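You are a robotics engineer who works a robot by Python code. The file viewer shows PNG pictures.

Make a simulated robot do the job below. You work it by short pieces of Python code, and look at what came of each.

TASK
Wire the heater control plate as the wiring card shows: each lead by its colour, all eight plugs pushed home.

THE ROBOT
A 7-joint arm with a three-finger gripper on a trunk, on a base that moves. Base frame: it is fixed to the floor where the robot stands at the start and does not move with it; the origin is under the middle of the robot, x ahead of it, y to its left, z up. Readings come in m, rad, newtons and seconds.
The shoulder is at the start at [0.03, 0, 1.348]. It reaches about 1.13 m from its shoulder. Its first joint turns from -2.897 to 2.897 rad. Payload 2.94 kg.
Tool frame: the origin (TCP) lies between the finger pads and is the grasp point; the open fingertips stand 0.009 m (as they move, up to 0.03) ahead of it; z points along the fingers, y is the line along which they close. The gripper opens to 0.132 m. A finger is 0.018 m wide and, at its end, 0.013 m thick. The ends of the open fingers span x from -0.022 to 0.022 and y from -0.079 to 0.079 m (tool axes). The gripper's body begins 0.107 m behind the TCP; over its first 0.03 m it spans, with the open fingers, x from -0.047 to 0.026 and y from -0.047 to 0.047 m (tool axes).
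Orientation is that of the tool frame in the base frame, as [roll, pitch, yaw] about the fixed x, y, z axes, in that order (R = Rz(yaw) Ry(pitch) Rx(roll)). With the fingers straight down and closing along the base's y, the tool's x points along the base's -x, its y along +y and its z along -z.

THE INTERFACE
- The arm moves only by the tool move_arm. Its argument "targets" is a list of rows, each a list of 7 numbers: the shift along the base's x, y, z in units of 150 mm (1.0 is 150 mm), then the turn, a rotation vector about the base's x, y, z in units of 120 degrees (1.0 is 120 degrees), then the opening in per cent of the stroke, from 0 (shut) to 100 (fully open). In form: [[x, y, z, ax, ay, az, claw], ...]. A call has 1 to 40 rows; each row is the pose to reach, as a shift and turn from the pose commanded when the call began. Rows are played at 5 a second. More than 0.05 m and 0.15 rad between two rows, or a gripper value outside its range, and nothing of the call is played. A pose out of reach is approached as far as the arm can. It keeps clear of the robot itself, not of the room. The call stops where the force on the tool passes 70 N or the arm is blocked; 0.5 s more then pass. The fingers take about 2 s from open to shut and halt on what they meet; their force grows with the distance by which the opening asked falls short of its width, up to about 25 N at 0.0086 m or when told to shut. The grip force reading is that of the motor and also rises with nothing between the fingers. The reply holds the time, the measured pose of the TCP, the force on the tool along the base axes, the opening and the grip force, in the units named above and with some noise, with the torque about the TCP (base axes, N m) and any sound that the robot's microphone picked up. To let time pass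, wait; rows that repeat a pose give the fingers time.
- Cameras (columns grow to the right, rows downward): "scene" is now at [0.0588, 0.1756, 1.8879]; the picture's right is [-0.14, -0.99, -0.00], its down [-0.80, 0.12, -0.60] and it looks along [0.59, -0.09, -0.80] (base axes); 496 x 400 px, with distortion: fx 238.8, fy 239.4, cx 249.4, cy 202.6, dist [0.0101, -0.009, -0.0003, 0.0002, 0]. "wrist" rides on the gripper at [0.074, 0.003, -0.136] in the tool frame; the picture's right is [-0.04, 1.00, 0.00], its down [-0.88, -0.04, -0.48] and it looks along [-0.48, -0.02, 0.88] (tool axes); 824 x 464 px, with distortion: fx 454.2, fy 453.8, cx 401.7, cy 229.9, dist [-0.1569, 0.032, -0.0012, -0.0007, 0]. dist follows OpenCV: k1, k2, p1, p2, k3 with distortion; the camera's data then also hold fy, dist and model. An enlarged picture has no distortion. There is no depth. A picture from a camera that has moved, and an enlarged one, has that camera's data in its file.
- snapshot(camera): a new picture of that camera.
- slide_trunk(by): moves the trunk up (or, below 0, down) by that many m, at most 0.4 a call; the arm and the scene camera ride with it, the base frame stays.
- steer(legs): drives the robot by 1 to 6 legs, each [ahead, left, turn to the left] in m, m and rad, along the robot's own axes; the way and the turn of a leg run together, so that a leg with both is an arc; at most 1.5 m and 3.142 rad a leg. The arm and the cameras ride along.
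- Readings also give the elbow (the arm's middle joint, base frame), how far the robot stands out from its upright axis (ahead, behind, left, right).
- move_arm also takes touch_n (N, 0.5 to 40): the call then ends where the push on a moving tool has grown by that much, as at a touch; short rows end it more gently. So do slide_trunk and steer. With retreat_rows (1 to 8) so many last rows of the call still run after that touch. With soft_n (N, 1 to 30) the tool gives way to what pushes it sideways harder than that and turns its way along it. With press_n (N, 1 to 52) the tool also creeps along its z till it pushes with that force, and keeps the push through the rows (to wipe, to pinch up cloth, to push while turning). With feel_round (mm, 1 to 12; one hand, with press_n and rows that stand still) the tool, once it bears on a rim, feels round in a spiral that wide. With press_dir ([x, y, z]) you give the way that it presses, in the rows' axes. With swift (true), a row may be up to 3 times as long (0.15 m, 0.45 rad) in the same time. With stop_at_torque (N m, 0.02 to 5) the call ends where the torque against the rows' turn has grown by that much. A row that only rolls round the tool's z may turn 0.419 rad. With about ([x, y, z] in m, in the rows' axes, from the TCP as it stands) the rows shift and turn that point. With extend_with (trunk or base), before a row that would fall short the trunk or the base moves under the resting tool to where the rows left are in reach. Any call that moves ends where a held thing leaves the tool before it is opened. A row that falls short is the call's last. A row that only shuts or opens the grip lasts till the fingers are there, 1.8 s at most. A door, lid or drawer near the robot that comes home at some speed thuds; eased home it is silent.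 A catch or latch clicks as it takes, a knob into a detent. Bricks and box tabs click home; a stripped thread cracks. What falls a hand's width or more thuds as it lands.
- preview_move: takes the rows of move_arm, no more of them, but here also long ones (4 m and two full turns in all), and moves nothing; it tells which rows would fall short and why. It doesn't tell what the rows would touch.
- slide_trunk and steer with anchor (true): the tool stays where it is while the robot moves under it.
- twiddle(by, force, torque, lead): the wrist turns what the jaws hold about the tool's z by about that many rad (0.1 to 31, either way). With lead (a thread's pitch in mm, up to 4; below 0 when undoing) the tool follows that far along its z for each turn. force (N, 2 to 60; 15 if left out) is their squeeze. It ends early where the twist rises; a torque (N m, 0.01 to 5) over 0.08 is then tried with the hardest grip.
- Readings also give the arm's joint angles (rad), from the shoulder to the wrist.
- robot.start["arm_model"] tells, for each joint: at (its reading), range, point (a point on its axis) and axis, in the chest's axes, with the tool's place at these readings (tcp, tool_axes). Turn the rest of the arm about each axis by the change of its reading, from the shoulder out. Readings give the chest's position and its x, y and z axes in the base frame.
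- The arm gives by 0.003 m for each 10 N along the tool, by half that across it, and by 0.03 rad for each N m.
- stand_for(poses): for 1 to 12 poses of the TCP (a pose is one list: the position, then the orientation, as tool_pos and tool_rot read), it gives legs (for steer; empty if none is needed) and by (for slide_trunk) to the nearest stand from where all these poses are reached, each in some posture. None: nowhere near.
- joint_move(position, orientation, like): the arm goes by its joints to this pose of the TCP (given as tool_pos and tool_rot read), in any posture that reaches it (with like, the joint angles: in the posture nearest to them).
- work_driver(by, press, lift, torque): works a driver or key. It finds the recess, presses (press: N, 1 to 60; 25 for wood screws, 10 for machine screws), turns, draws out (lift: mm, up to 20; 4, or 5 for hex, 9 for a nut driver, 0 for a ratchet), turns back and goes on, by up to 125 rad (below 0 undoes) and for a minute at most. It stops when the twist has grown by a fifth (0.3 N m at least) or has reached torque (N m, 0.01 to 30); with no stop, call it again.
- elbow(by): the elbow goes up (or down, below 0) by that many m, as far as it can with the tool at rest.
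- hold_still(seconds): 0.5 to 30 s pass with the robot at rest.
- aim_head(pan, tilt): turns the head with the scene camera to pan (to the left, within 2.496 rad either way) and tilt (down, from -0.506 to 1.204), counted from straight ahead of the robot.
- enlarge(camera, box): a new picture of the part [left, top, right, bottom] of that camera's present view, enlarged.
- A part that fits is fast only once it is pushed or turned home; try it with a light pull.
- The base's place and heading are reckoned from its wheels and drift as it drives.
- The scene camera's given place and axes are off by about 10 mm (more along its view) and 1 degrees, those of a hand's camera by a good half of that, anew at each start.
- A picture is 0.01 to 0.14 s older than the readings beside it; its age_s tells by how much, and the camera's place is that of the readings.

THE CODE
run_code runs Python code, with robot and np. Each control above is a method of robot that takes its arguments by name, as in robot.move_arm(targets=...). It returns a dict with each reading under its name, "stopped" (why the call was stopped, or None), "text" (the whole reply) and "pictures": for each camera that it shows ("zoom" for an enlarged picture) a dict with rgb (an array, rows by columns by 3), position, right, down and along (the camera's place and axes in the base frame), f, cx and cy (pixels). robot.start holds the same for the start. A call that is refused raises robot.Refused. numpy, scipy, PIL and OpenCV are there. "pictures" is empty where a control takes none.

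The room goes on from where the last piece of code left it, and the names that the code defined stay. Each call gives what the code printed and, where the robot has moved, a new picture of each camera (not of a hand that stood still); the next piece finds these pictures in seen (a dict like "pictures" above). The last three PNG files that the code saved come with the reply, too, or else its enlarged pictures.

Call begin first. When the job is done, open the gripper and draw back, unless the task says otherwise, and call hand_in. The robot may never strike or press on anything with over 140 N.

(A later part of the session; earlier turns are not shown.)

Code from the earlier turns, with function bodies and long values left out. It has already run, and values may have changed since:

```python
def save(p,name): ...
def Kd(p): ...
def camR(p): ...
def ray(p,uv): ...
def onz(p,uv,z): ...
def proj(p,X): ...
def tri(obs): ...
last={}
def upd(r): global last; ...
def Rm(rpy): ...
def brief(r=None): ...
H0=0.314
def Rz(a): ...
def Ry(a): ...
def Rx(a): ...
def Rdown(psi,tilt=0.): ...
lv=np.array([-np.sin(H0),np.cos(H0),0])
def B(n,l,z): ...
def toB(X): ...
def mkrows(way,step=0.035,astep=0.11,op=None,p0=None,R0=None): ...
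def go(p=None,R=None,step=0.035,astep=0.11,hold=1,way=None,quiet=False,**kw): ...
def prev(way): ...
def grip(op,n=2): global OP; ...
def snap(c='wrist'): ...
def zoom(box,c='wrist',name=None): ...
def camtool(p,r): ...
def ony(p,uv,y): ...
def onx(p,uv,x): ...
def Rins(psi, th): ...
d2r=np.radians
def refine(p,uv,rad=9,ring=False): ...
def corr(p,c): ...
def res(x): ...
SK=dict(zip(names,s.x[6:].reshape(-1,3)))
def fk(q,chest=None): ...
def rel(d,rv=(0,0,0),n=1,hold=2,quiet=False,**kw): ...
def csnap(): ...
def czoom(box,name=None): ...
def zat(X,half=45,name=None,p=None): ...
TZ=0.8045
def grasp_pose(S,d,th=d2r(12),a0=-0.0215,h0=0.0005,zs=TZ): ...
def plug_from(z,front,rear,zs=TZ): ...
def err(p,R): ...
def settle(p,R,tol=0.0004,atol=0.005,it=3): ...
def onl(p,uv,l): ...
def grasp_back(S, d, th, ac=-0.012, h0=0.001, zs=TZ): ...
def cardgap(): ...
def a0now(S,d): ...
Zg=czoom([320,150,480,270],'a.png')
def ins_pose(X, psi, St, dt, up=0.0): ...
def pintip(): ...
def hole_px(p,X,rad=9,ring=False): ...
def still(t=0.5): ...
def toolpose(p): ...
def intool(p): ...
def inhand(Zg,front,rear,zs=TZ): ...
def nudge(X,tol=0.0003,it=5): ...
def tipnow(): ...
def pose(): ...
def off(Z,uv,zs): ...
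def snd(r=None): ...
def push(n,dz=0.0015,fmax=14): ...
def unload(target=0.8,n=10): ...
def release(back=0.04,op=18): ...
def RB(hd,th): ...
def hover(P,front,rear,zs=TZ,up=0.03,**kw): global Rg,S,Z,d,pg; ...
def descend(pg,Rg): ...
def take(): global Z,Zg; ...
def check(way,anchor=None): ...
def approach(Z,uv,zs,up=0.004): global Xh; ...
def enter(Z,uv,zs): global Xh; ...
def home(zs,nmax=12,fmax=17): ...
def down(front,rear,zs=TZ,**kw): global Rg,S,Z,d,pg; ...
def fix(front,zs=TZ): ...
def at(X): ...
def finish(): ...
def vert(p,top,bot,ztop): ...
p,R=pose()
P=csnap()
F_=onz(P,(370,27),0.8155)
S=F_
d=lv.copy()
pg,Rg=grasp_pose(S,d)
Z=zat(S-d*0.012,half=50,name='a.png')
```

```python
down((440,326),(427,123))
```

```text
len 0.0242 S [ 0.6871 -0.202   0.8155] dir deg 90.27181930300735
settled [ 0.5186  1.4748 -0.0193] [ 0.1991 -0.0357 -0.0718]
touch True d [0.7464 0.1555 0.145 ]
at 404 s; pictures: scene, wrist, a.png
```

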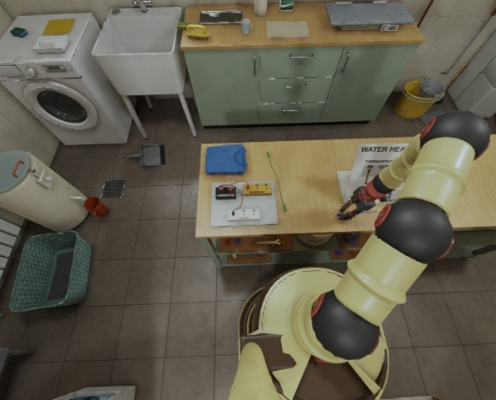

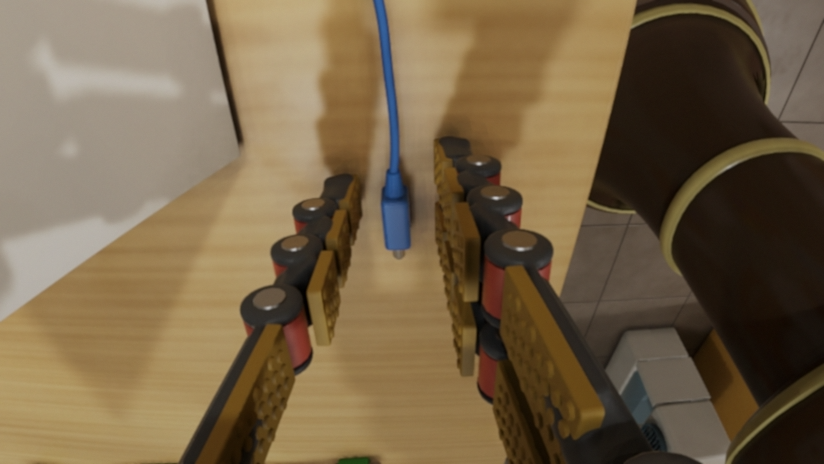

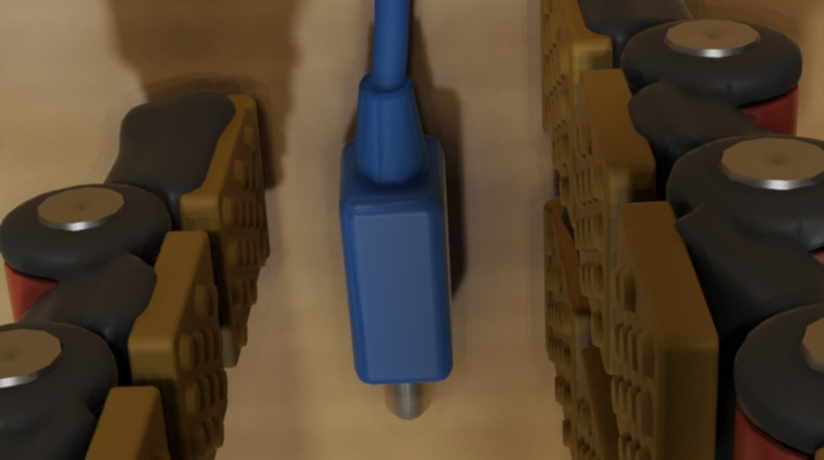

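```python
def fix(front,zs=TZ,aim=(410,369)):
    e=onz(Z,front,zs+0.011)-onz(Z,aim,zs+0.011);print('fix',e*1000)
    rel(e+[0,0,0.0003],hold=3,quiet=True)
fix((405,382))
take()
```

```text
fix [0.0305 1.9847 0.    ]
t 407.6 pos [0.7247, -0.0053, 0.834] rot [3.138, 0.21, -1.251] F [0.1, -0.6, 0.0] Tq [0.01, 0.04, -0.01] op 0.011 gf 25.3 stop None
    ['mean force: [-0.09, -0.09, 0.09]', "joints allow a turn about the tool's z of: [5.585, -0.349]"]
t 408.9 pos [0.726, -0.0095, 0.8647] rot [3.138, 0.21, -1.251] F [0.7, -0.7, 0.1] Tq [0.0, 0.03, 0.01] op 0.011 gf 25.0 stop None
    ['mean force: [-0.31, 0.44, 0.07]', "joints allow a turn about the tool's z of: [5.585, -0.349]"]
at 409 s; pictures: scene, wrist, a.png, b.png
```

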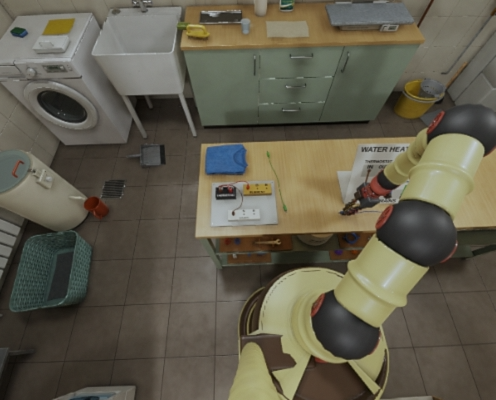

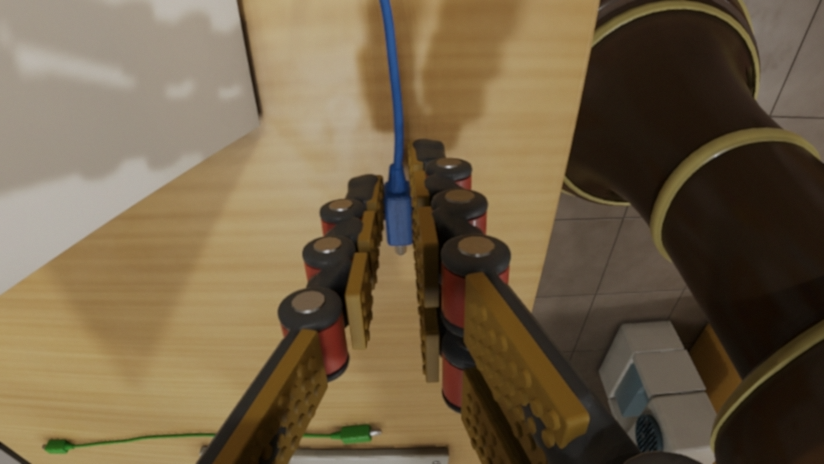

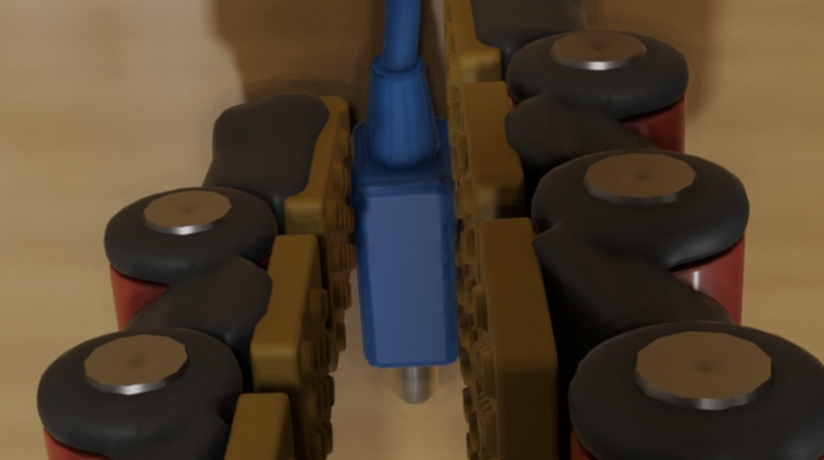

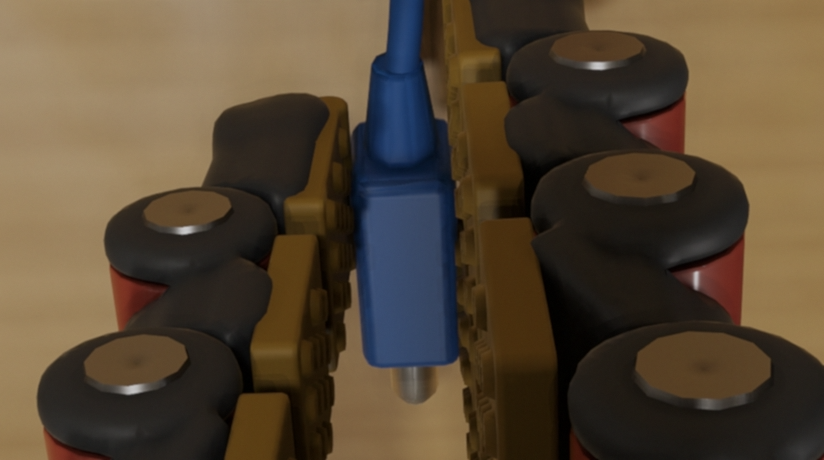

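```python
St,dt=inhand(Zg,(412,365),(404,186))
HD=H0+d2r(-10)
pi_,Ri=ins_pose(SK['B'],HD,St,dt,0.025)
_,Rl=ins_pose(SK['B'],H0+d2r(-60),St,dt,0.025)
def at(X,R): return X-R@(St+0.010*dt)
way1=[(B(0.69,-0.08,0.92),RB(270,95)),(B(0.70,-0.02,1.06),RB(275,60)),(at(B(0.76,-0.04,1.11),Rl),Rl),(at(B(0.825,-0.05,1.10),Rl),Rl)]
way2=[(at(B(0.825,-0.045,1.06),Rl),Rl),(at(B(0.828,0.02,1.025),Rl),Rl),(at(B(0.83,0.10,0.965),Rl),Rl),(at(B(0.836,0.16,0.93),Ri),Ri),(pi_,Ri)]
check(way1+way2+[(pi_-[0,0,0.045],Ri)])
```

```text
len 0.0241 S [ 0.6876 -0.2007  0.8155] dir deg 89.1432556868681
a0 -22.224177999543297
shoulder in tool [-0.0212  0.0021  0.0302] axis [-0.9785 -0.0199  0.2057] angle 11.87126296445138
card gap 0.133, lead span 0.000
every row is in reach
at 409 s; pictures: scene, wrist
```

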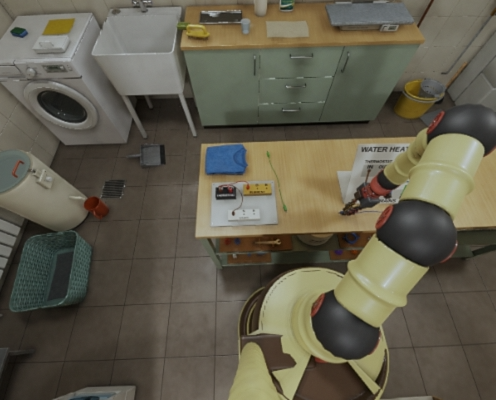

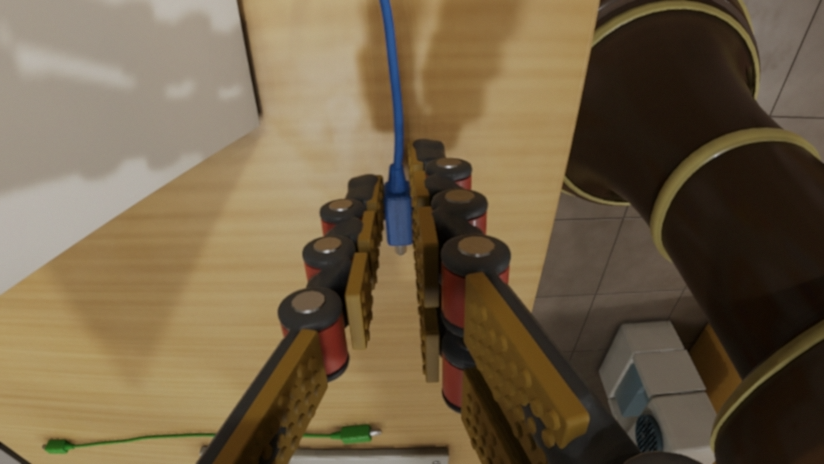

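```python
go(way=way1[:2],step=0.012,astep=0.06,hold=0,quiet=True);save(snap(),'a.png')
go(way=way1[2:],step=0.007,astep=0.05,hold=1);print(last['joint angles'])
still(10)
```

```text
t 422.4 pos [0.7817, 0.2272, 1.1375] rot [3.05, -1.359, -0.642] F [0.7, -0.3, -0.3] Tq [-0.01, -0.01, 0.0] op 0.011 gf 24.8 stop None
    ["joints allow a turn about the tool's z of: [3.491, -2.793]"]
[-0.323, 0.431, 0.714, 1.716, -1.702, 1.314, -0.298]
at 432 s; pictures: scene, wrist, a.png
```

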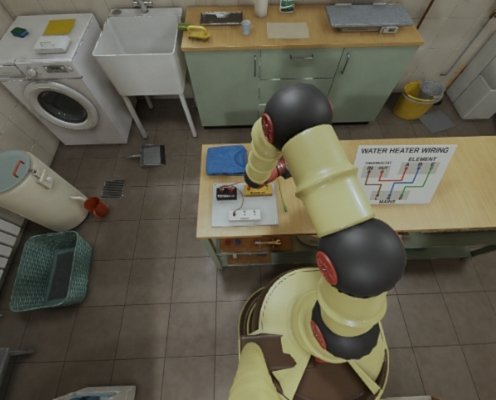

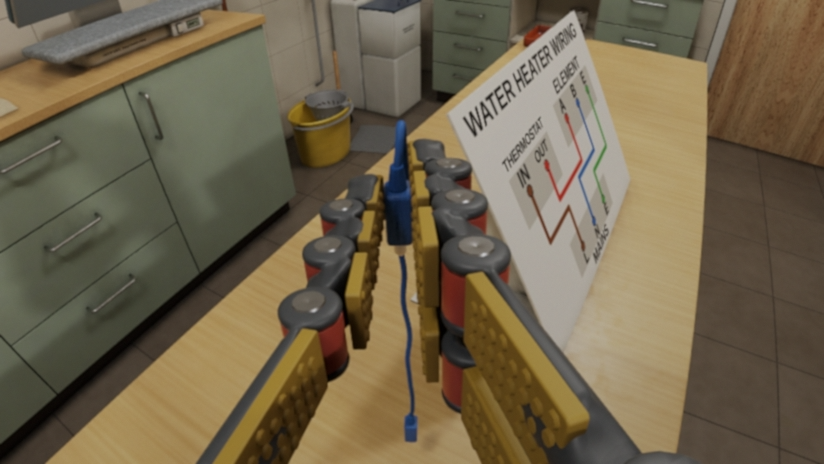

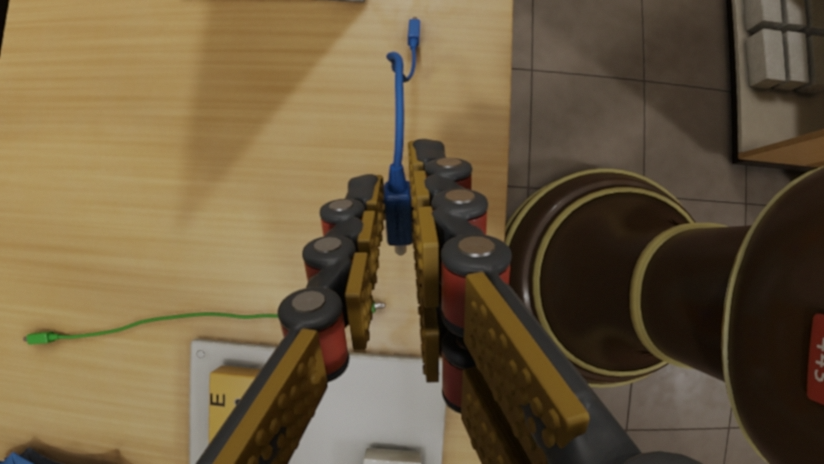

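```python
go(way=way2[:3],step=0.007,astep=0.05,hold=0,quiet=True);save(snap(),'b.png')
go(way=way2[3:],step=0.007,astep=0.05,hold=3);print(last['joint angles'])
Z=czoom([330,190,470,330],'a.png');print('pin',proj(Z,pintip()),'hole',proj(Z,SK['B']))
zoom([210,150,330,235],c='scene',name='c.png');
```

```text
t 445.4 pos [0.7137, 0.4248, 0.9022] rot [3.034, -1.356, 0.238] F [1.1, 0.1, 0.1] Tq [0.02, 0.01, -0.01] op 0.011 gf 24.4 stop None
    ['mean force: [0.28, 0.28, -0.18]', "joints allow a turn about the tool's z of: [2.967, -3.142]"]
[-0.513, 0.867, 0.953, 1.464, -2.456, 1.471, 0.073]
pin [414.5302 208.4775] hole [420.5115 313.9036]
at 445 s; pictures: scene, wrist, b.png, a.png, c.png
```

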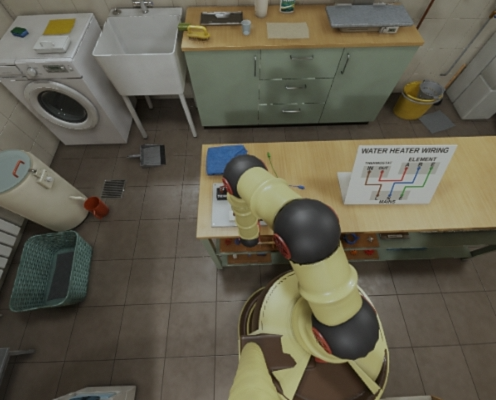

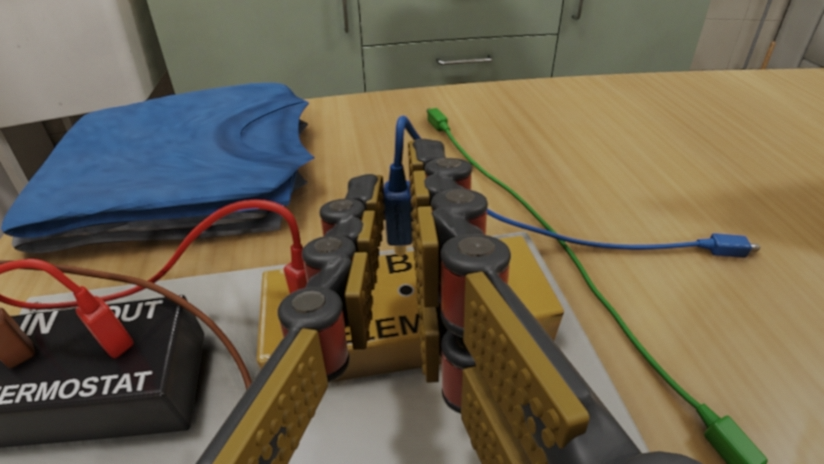

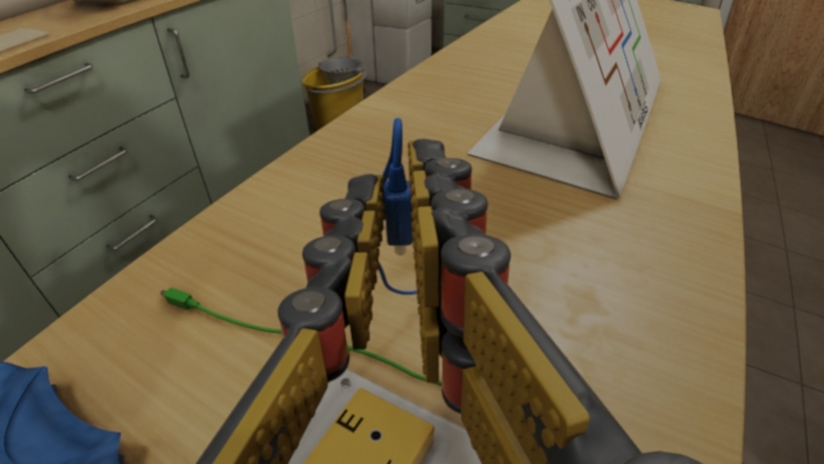

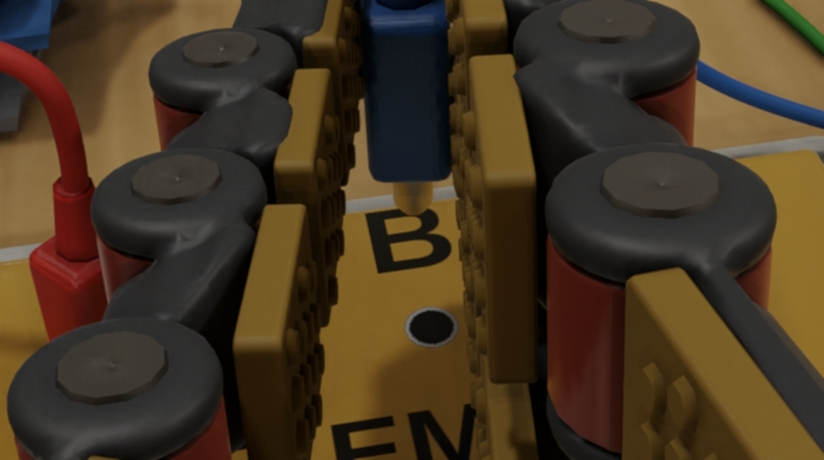

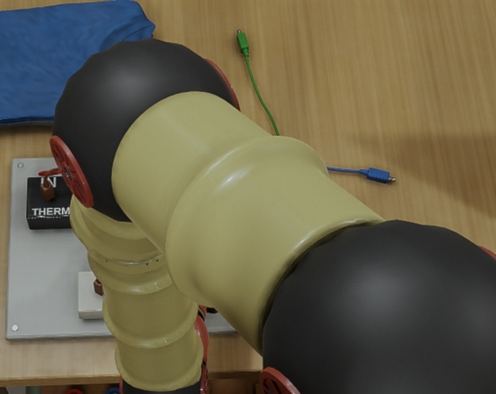

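```python
Z=approach(Z,(431,327),0.840)
```

```text
hole-pin: ahead -0.59 left -1.65 down 22.94
pin [416.2811 222.9033] hole [409.1843 281.8392] F [0.39, 0.0, 0.01]
at 447 s; pictures: scene, wrist, a.png
```

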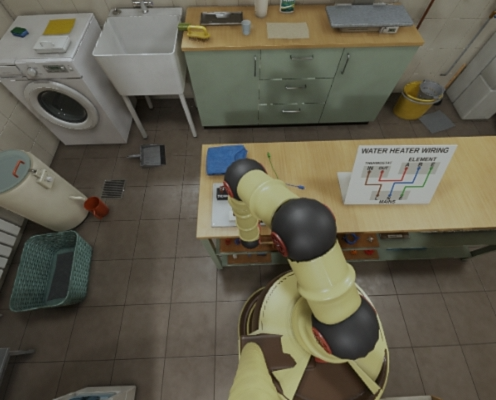

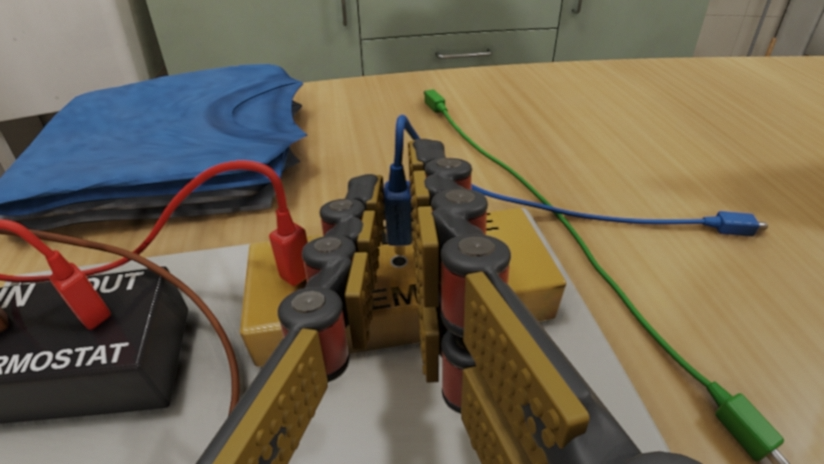

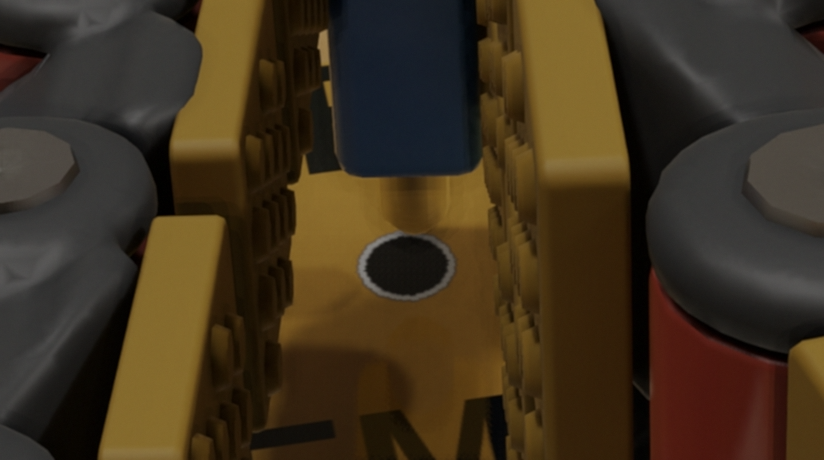

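```python
Z=enter(Z,(408,266),0.840)
```

```text
hole-pin: ahead 0.82 left 0.83 down 5.35
touch True depth 1.08 [0.45, 0.02, -1.0]
pin [416.2798 223.1399] hole [413.3955 202.1536]
at 451 s; pictures: scene, wrist, a.png
```

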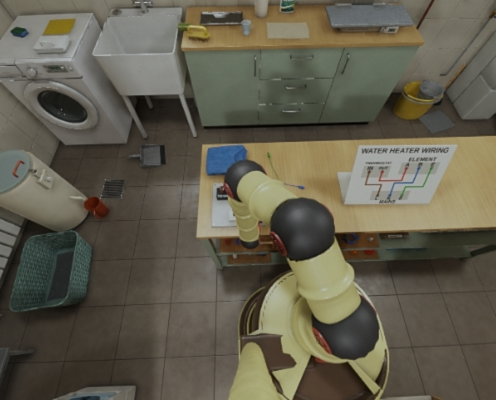

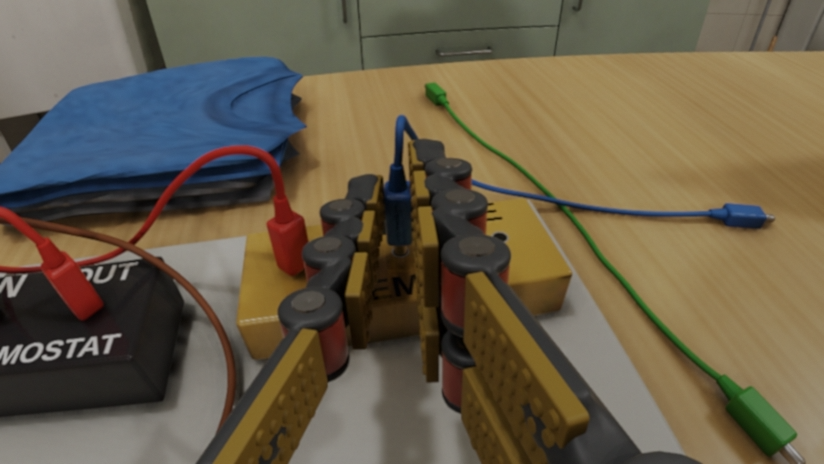

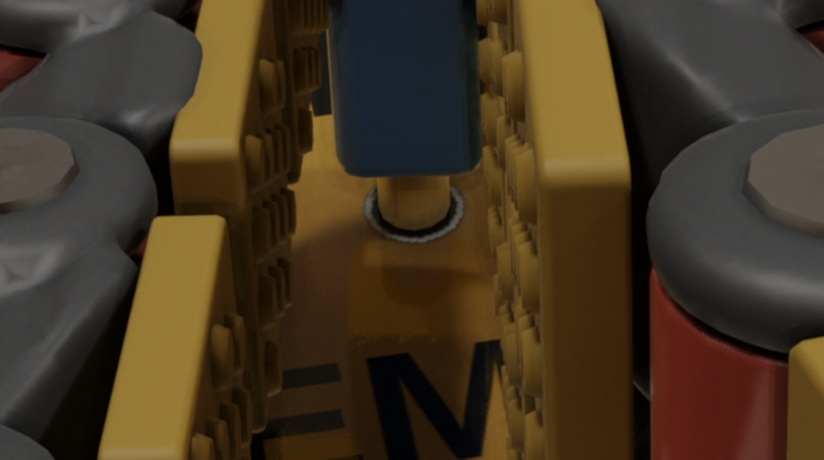

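```python
print(home(0.840))
p,R=pose();print('body underside z',(p+R@[-0.047,0,-0.107])[2],toB(p+R@[-0.047,0,-0.107]))
```

```text
depth 1.4 F [-2.18 -0.36  2.52] Tq [-0.02, 0.04, 0.03] None []
depth 2.5 F [-2.73 -0.41  4.24] Tq [-0.02, -0.04, -0.02] None []
depth 4.0 F [-2.95 -1.22  5.19] Tq [-0.06, -0.02, -0.03] None []
depth 5.9 F [-1.3  -1.97  7.16] Tq [-0.06, -0.14, -0.07] None []
depth 5.8 F [-2.13 -3.29  9.59] Tq [-0.1, -0.19, -0.12] None []
depth 6.8 F [-1.46 -2.58  8.04] Tq [-0.05, -0.17, -0.08] None []
depth 10.0 F [-2.3  -0.26  7.9 ] Tq [0.01, -0.14, 0.02] None ['heard: snap']
depth 9.2 F [-1.68 -1.86  9.32] Tq [0.0, -0.22, -0.04] None []
depth 10.4 F [-1.04 -0.71 13.14] Tq [0.04, -0.35, 0.01] None []
True
body underside z 0.8409480693532673 [0.6975 0.2011 0.8409]
at 462 s; pictures: scene, wrist, a.png
```

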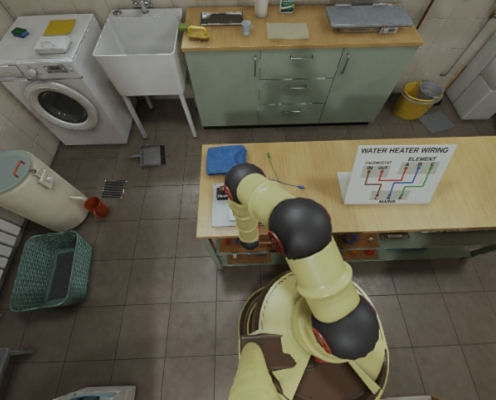

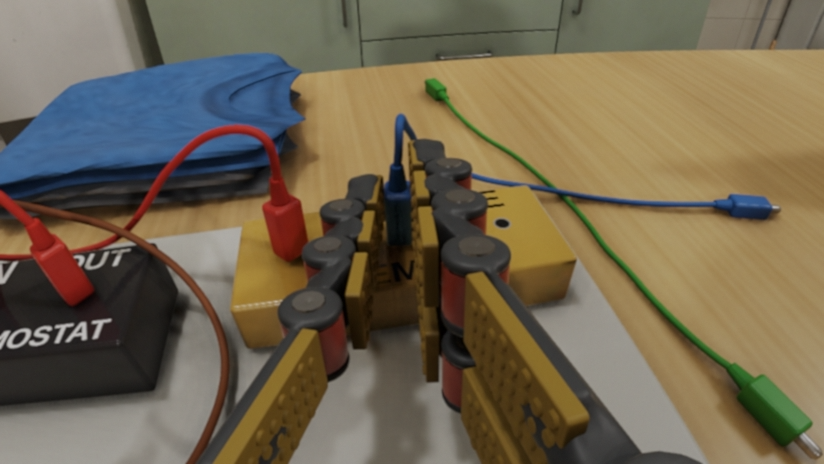

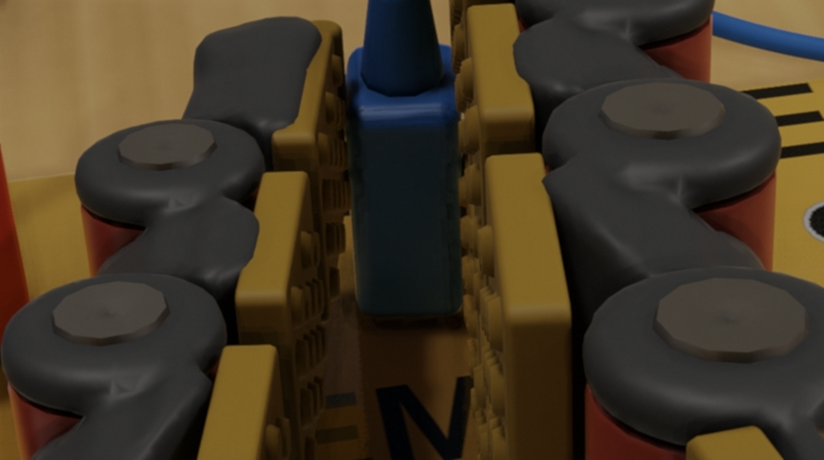

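```python
def finish(op=16):
    unload(-1.0)
    release(op=op)
    czoom([330,110,490,260],'a.png')
finish()
P=csnap()
```

```text
tip z 0.8289 F [0.33, 1.24, 2.98] []
tip z 0.8309 F [1.68, 3.2, -1.27] []
t 466.1 pos [0.7135, 0.4215, 0.867] rot [3.046, -1.362, 0.231] F [-0.6, 0.4, 0.1] Tq [0.0, -0.03, 0.01] op 0.0207 gf 0.0 stop None
    ['mean force: [0.06, 0.31, -0.52]', "joints allow a turn about the tool's z of: [2.967, -3.142]"]
t 468.4 pos [0.6715, 0.4152, 0.8772] rot [3.046, -1.362, 0.231] F [0.9, 0.1, -1.0] Tq [0.0, -0.01, -0.01] op 0.0207 gf 0.1 stop None
    ['mean force: [0.34, -0.25, -0.2]', "joints allow a turn about the tool's z of: [2.967, -3.142]"]
at 468 s; pictures: scene, wrist, a.png
```

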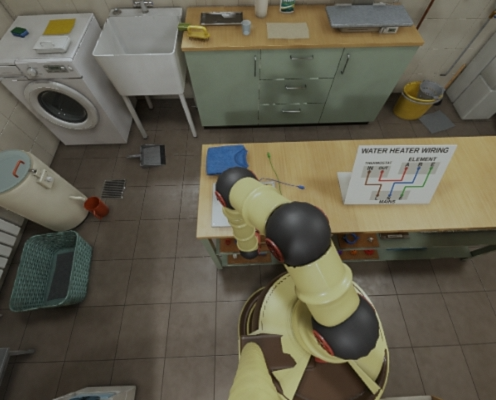

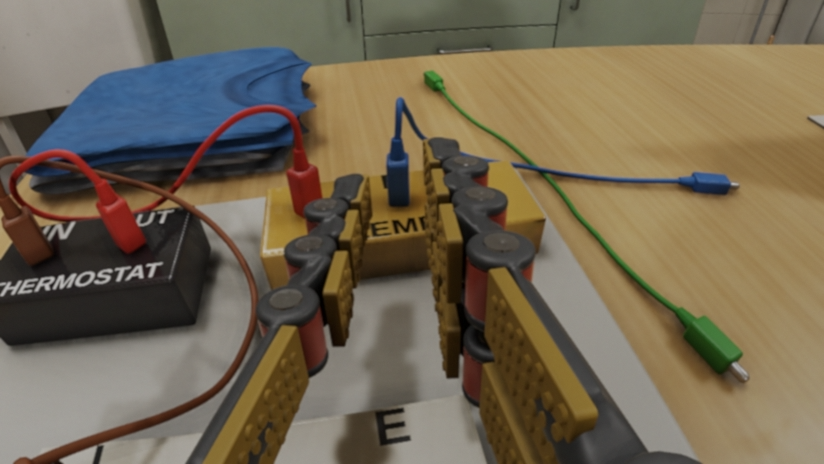

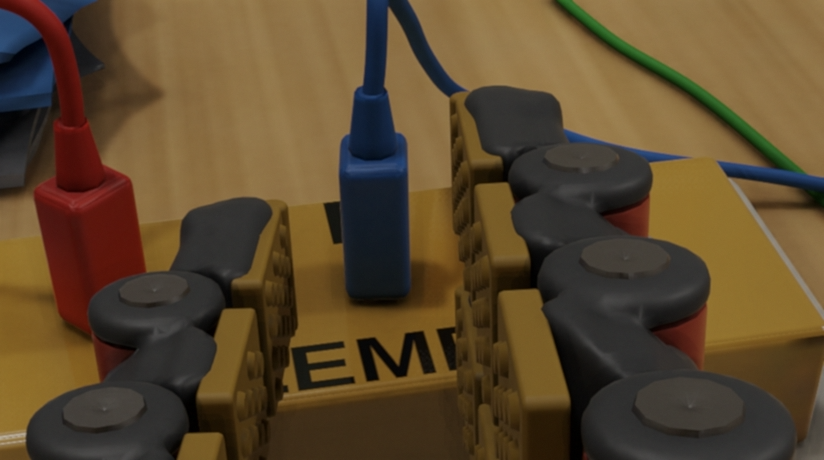

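```python
Fb=onz(P,(728,180),0.8155);Rb=onz(P,(697,177),0.8155);print(toB(Fb),toB(Rb))
p,R=pose()
go(way=[(p+[0,0,0.11],R),(B(0.77,0.10,1.02),RB(-75,80))],astep=0.1,quiet=True)
grip(22)
go(way=[(B(0.78,0.02,1.02),RB(-170,90)),(B(0.81,-0.04,0.93),RB(85,95))],astep=0.12,hold=3);cardgap()
P=csnap();print(proj(P,Fb),proj(P,Rb))
```

```text
[ 0.8439 -0.0531  0.8155] [ 0.8515 -0.032   0.8155]
t 474.2 pos [0.7018, 0.3324, 1.0194] rot [3.13, -0.173, -0.991] F [0.3, -0.1, 0.2] Tq [0.03, 0.02, 0.01] op 0.0288 gf 0.0 stop None
    ['mean force: [-0.26, 0.12, -0.12]', "joints allow a turn about the tool's z of: [4.363, -1.571]"]
t 481.3 pos [0.7819, 0.2099, 0.9302] rot [-3.138, 0.094, 1.793] F [-0.4, 0.6, 0.7] Tq [-0.02, 0.02, -0.01] op 0.0288 gf 0.1 stop None
    ['mean force: [0.23, -0.43, -0.07]', "joints allow a turn about the tool's z of: [1.222, -4.712]"]
axis-to-card 0.225 q [0.119, 0.794, 0.251, 1.695, -0.236, 0.408, 1.761]
[460.5199 126.5265] [471.3534  88.7837]
at 481 s; pictures: scene, wrist
```

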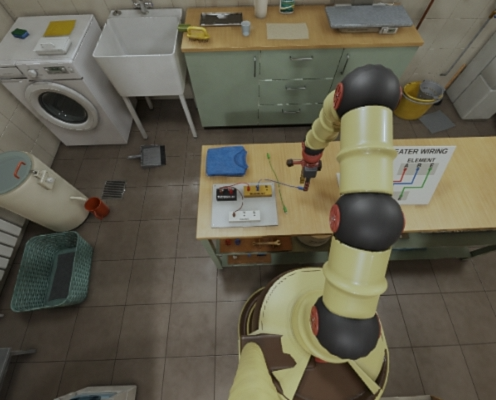

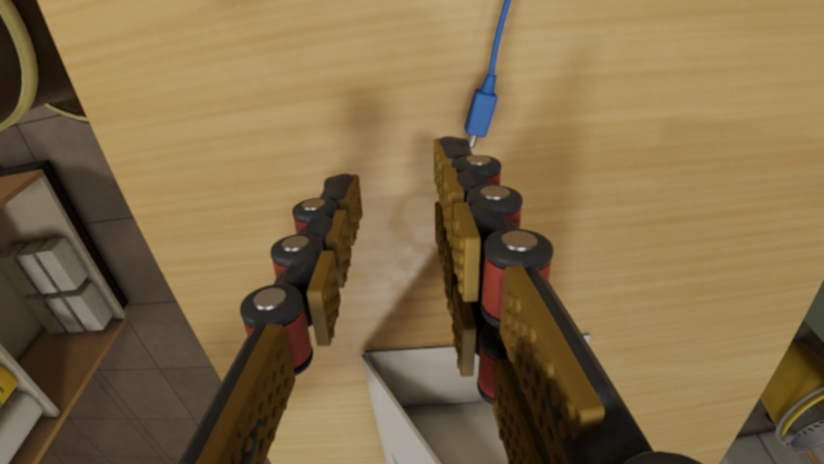

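```python
hover(P,(477,135),(487,95));cardgap()
```

```text
len 0.0239 S [ 0.8529 -0.0595  0.8155] dir deg -107.04715954178837
[0.051, 1.002, 0.244, 1.442, -0.4, 0.534, 2.175] None
pred [415.951  330.7686] [404.5264 127.5819]
axis-to-card 0.235 q [0.051, 1.002, 0.244, 1.442, -0.4, 0.534, 2.175]
at 483 s; pictures: scene, wrist, a.png
```

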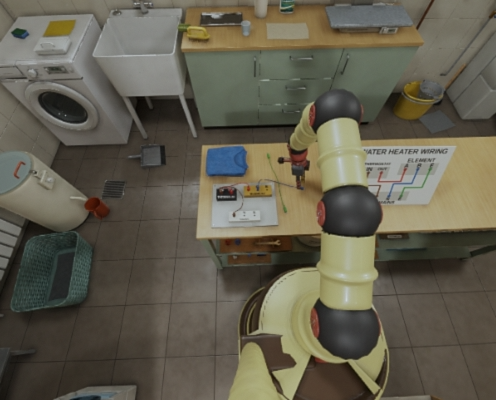

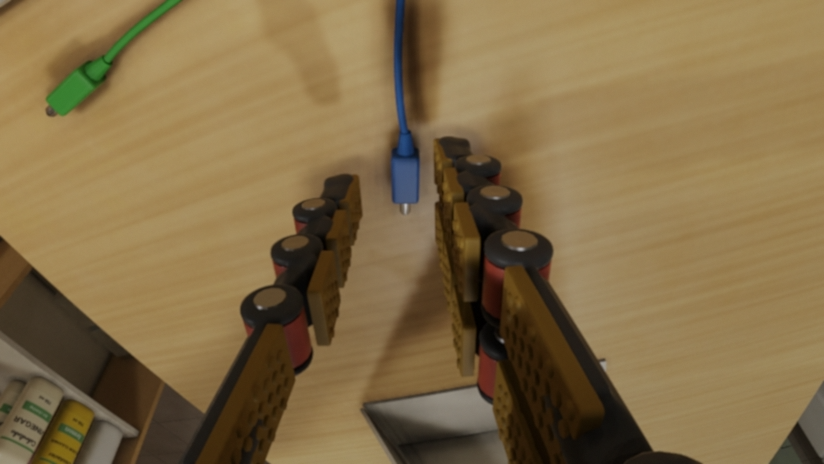

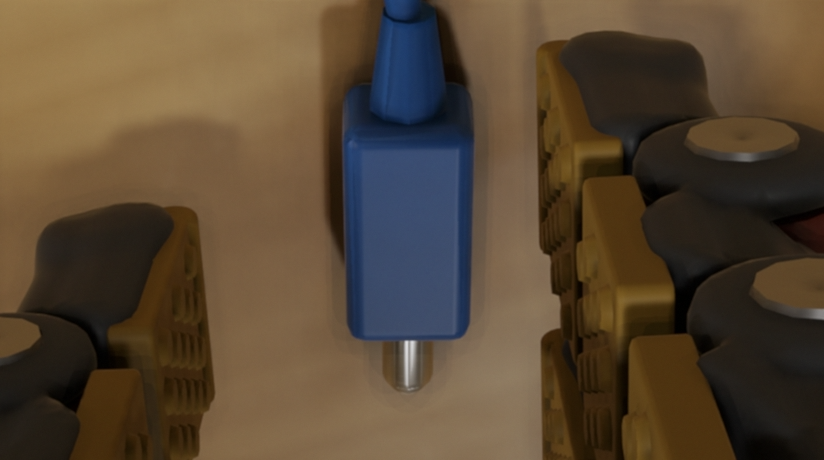

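```python
down((409,338),(408,139))
```

```text
len 0.0236 S [ 0.8518 -0.0603  0.8155] dir deg -109.54433355304818
settled [ 1.5821 -0.4017  0.1622] [-0.212   0.2673 -0.2934]
touch True d [ 0.0842 -0.2639  0.3064]
at 488 s; pictures: scene, wrist, a.png
```

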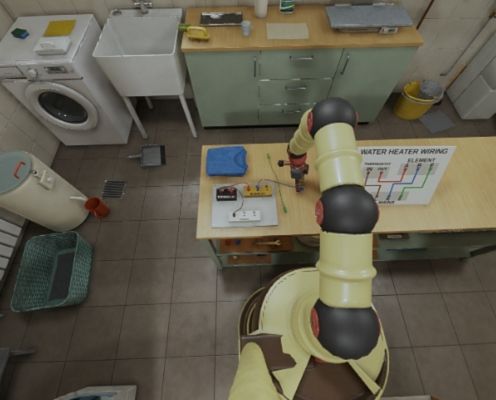

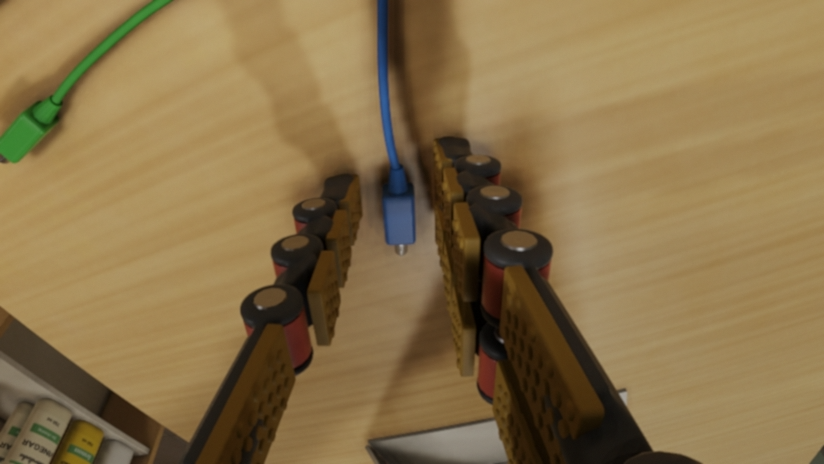

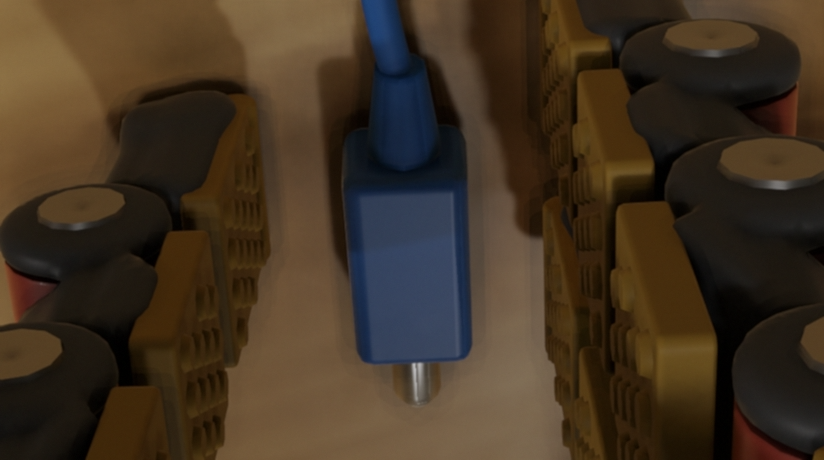

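```python
take()
```

```text
t 490.5 pos [0.8269, 0.2324, 0.8333] rot [3.137, 0.209, 1.548] F [-0.7, -0.3, -0.7] Tq [-0.01, -0.02, 0.06] op 0.0131 gf 25.0 stop None
    ['mean force: [-0.05, 0.13, -0.01]', "joints allow a turn about the tool's z of: [0.698, -5.236]"]
t 491.6 pos [0.8265, 0.2387, 0.8644] rot [3.137, 0.209, 1.548] F [-0.5, 0.7, -1.1] Tq [0.0, 0.01, 0.04] op 0.0131 gf 25.2 stop None
    ['mean force: [-0.17, 0.4, 0.18]', "joints allow a turn about the tool's z of: [0.698, -5.236]"]
at 492 s; pictures: scene, wrist, a.png, b.png
```

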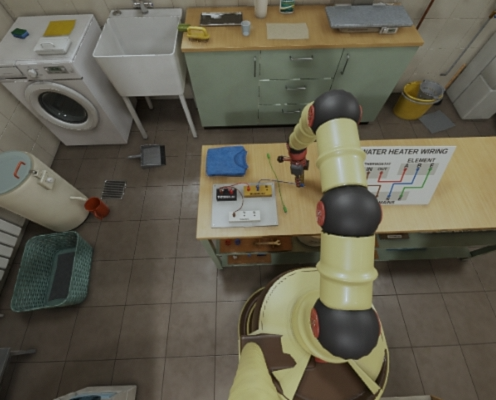

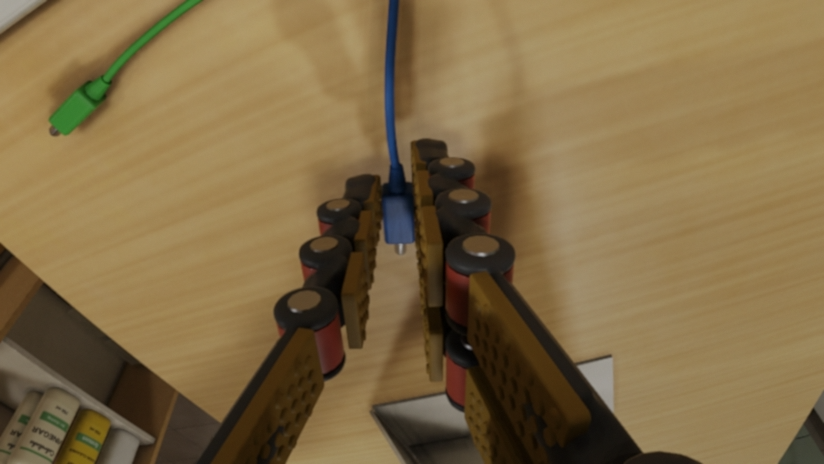

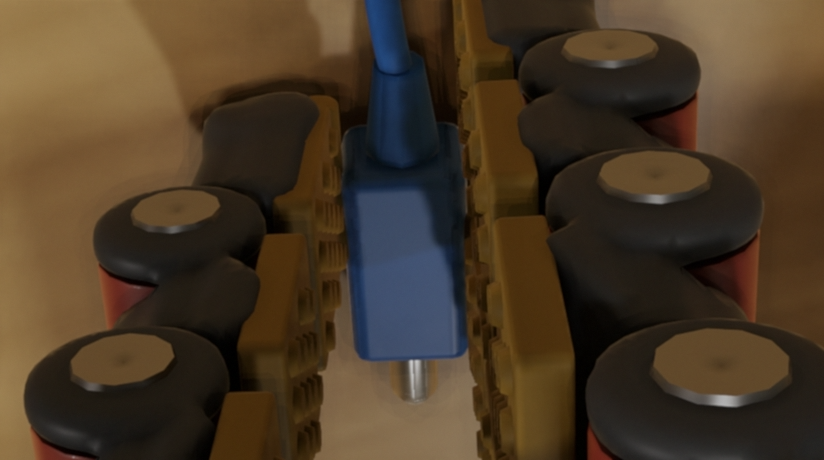

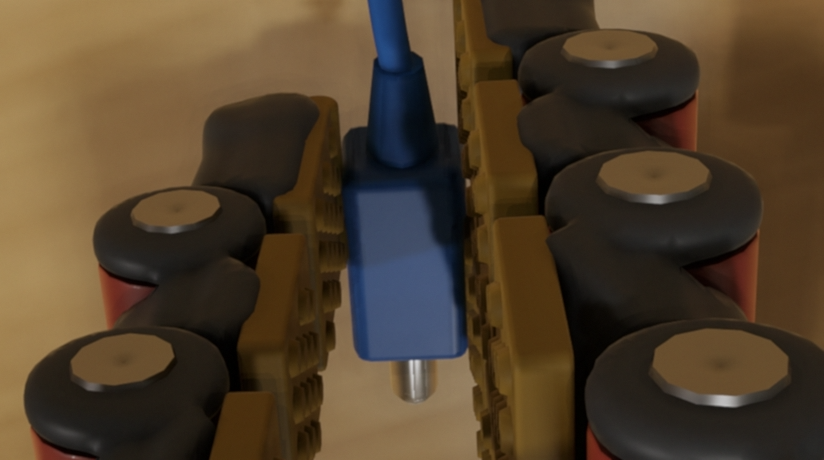

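```python
St,dt=inhand(Zg,(412,358),(403,177))
HD=H0+d2r(50)
pi_,Ri=ins_pose(SK['N'],HD,St,dt,0.025)
way=[(B(0.83,0.04,0.97),RB(75,85)),(B(0.78,0.15,1.09),RB(62,35)),(B(0.72,0.24,1.06),Ri),(pi_+[0,0,0.04],Ri),(pi_,Ri)]
check(way+[(pi_-[0,0,0.045],Ri)],SK['B'])
```

```text
len 0.0239 S [ 0.8516 -0.0584  0.8155] dir deg -110.27023000355348
a0 -20.143208625312294
shoulder in tool [-0.0194  0.0022  0.0285] axis [-0.9787 -0.016   0.2048] angle 11.817211639757184
card gap 0.242, lead span 0.234
every row is in reach
at 492 s; pictures: scene, wrist
```

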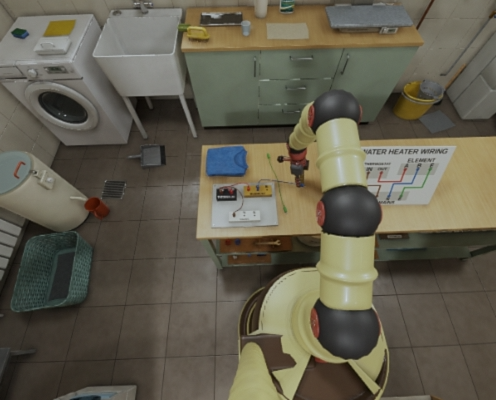

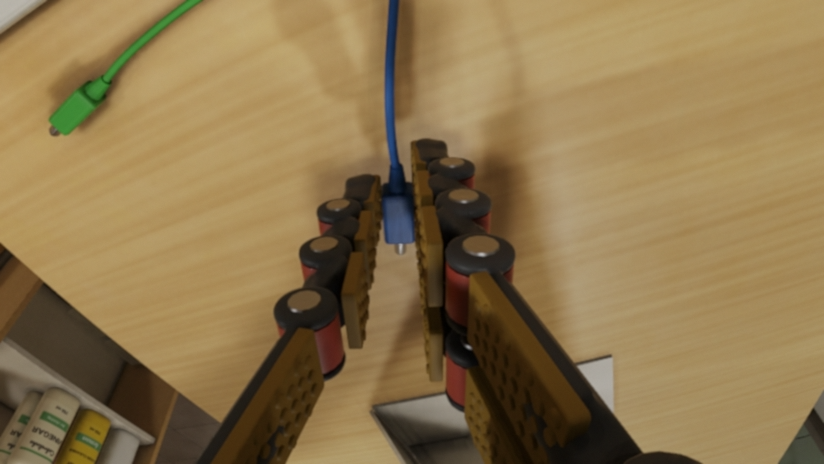

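```python
St=np.array([-0.0206,0.0021,0.0308])
pi_,Ri=ins_pose(SK['N'],HD,St,dt,0.025);way[3]=(pi_+[0,0,0.04],Ri);way[4]=(pi_,Ri)
go(way=way[:2],step=0.012,astep=0.06,hold=1,quiet=True,touch_n=6);print(last['stopped']);save(snap(),'b.png')
assert not last['stopped']
go(way=way[2:],step=0.01,astep=0.06,hold=3);print(last['joint angles'])
Z=czoom([330,190,470,330],'a.png');print('pin',proj(Z,pintip()),'hole',proj(Z,SK['N']))
zoom([205,165,285,230],c='scene',name='c.png');
```

```text
None
t 510.7 pos [0.5792, 0.4278, 0.8974] rot [3.064, -1.357, 1.261] F [0.4, 0.6, -0.7] Tq [0.03, 0.01, -0.03] op 0.0131 gf 25.0 stop None
    ['mean force: [0.19, -0.11, -0.23]', "joints allow a turn about the tool's z of: [3.316, -2.793]"]
[0.086, 0.796, 1.164, 1.464, 2.218, 1.529, -0.248]
pin [414.4301 202.5271] hole [425.4597 323.8929]
at 511 s; pictures: scene, wrist, b.png, a.png, c.png
```

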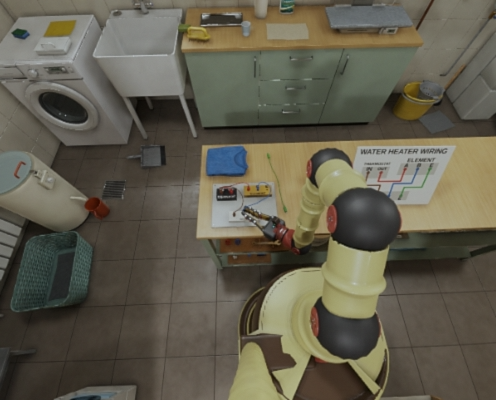

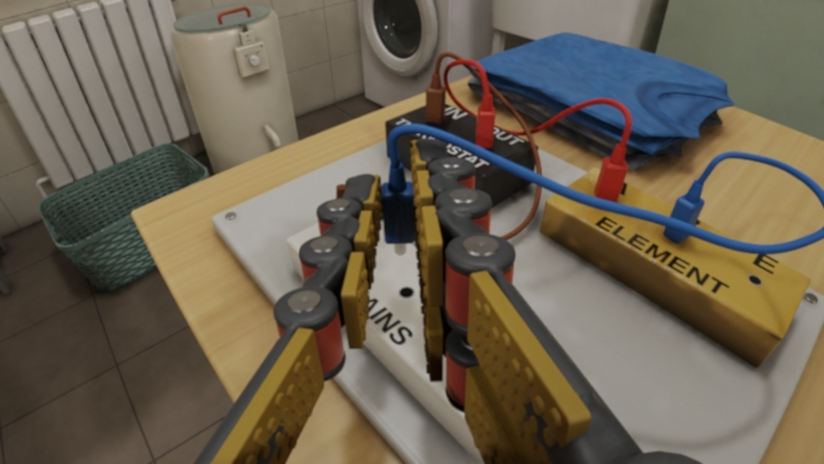

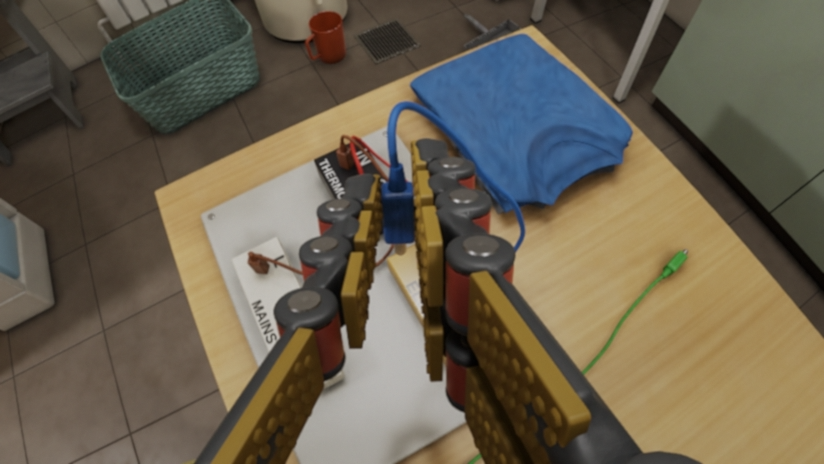

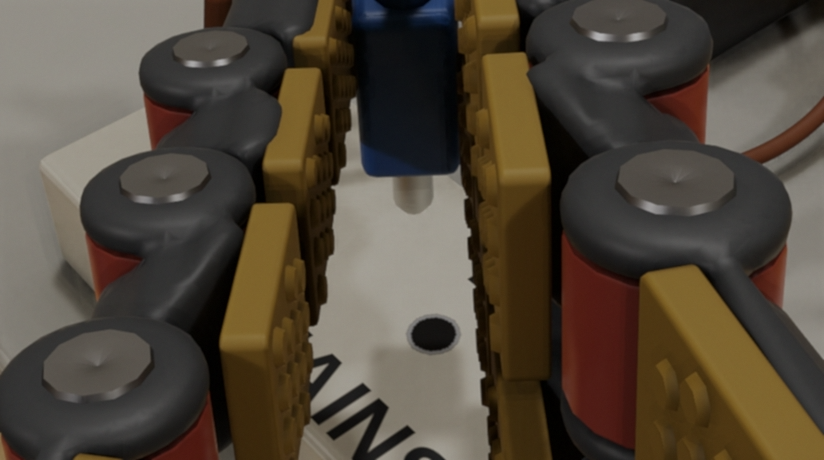

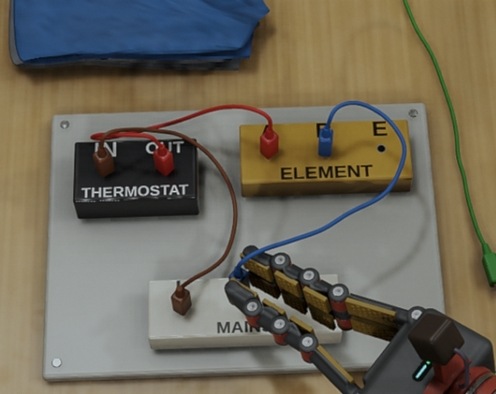

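```python
Z=approach(Z,(433,333),0.8383)
```

```text
hole-pin: ahead -1.69 left -1.80 down 24.22
pin [416.4889 212.3213] hole [413.5679 265.8107] F [-0.17, 0.22, -0.23]
at 513 s; pictures: scene, wrist, a.png
```

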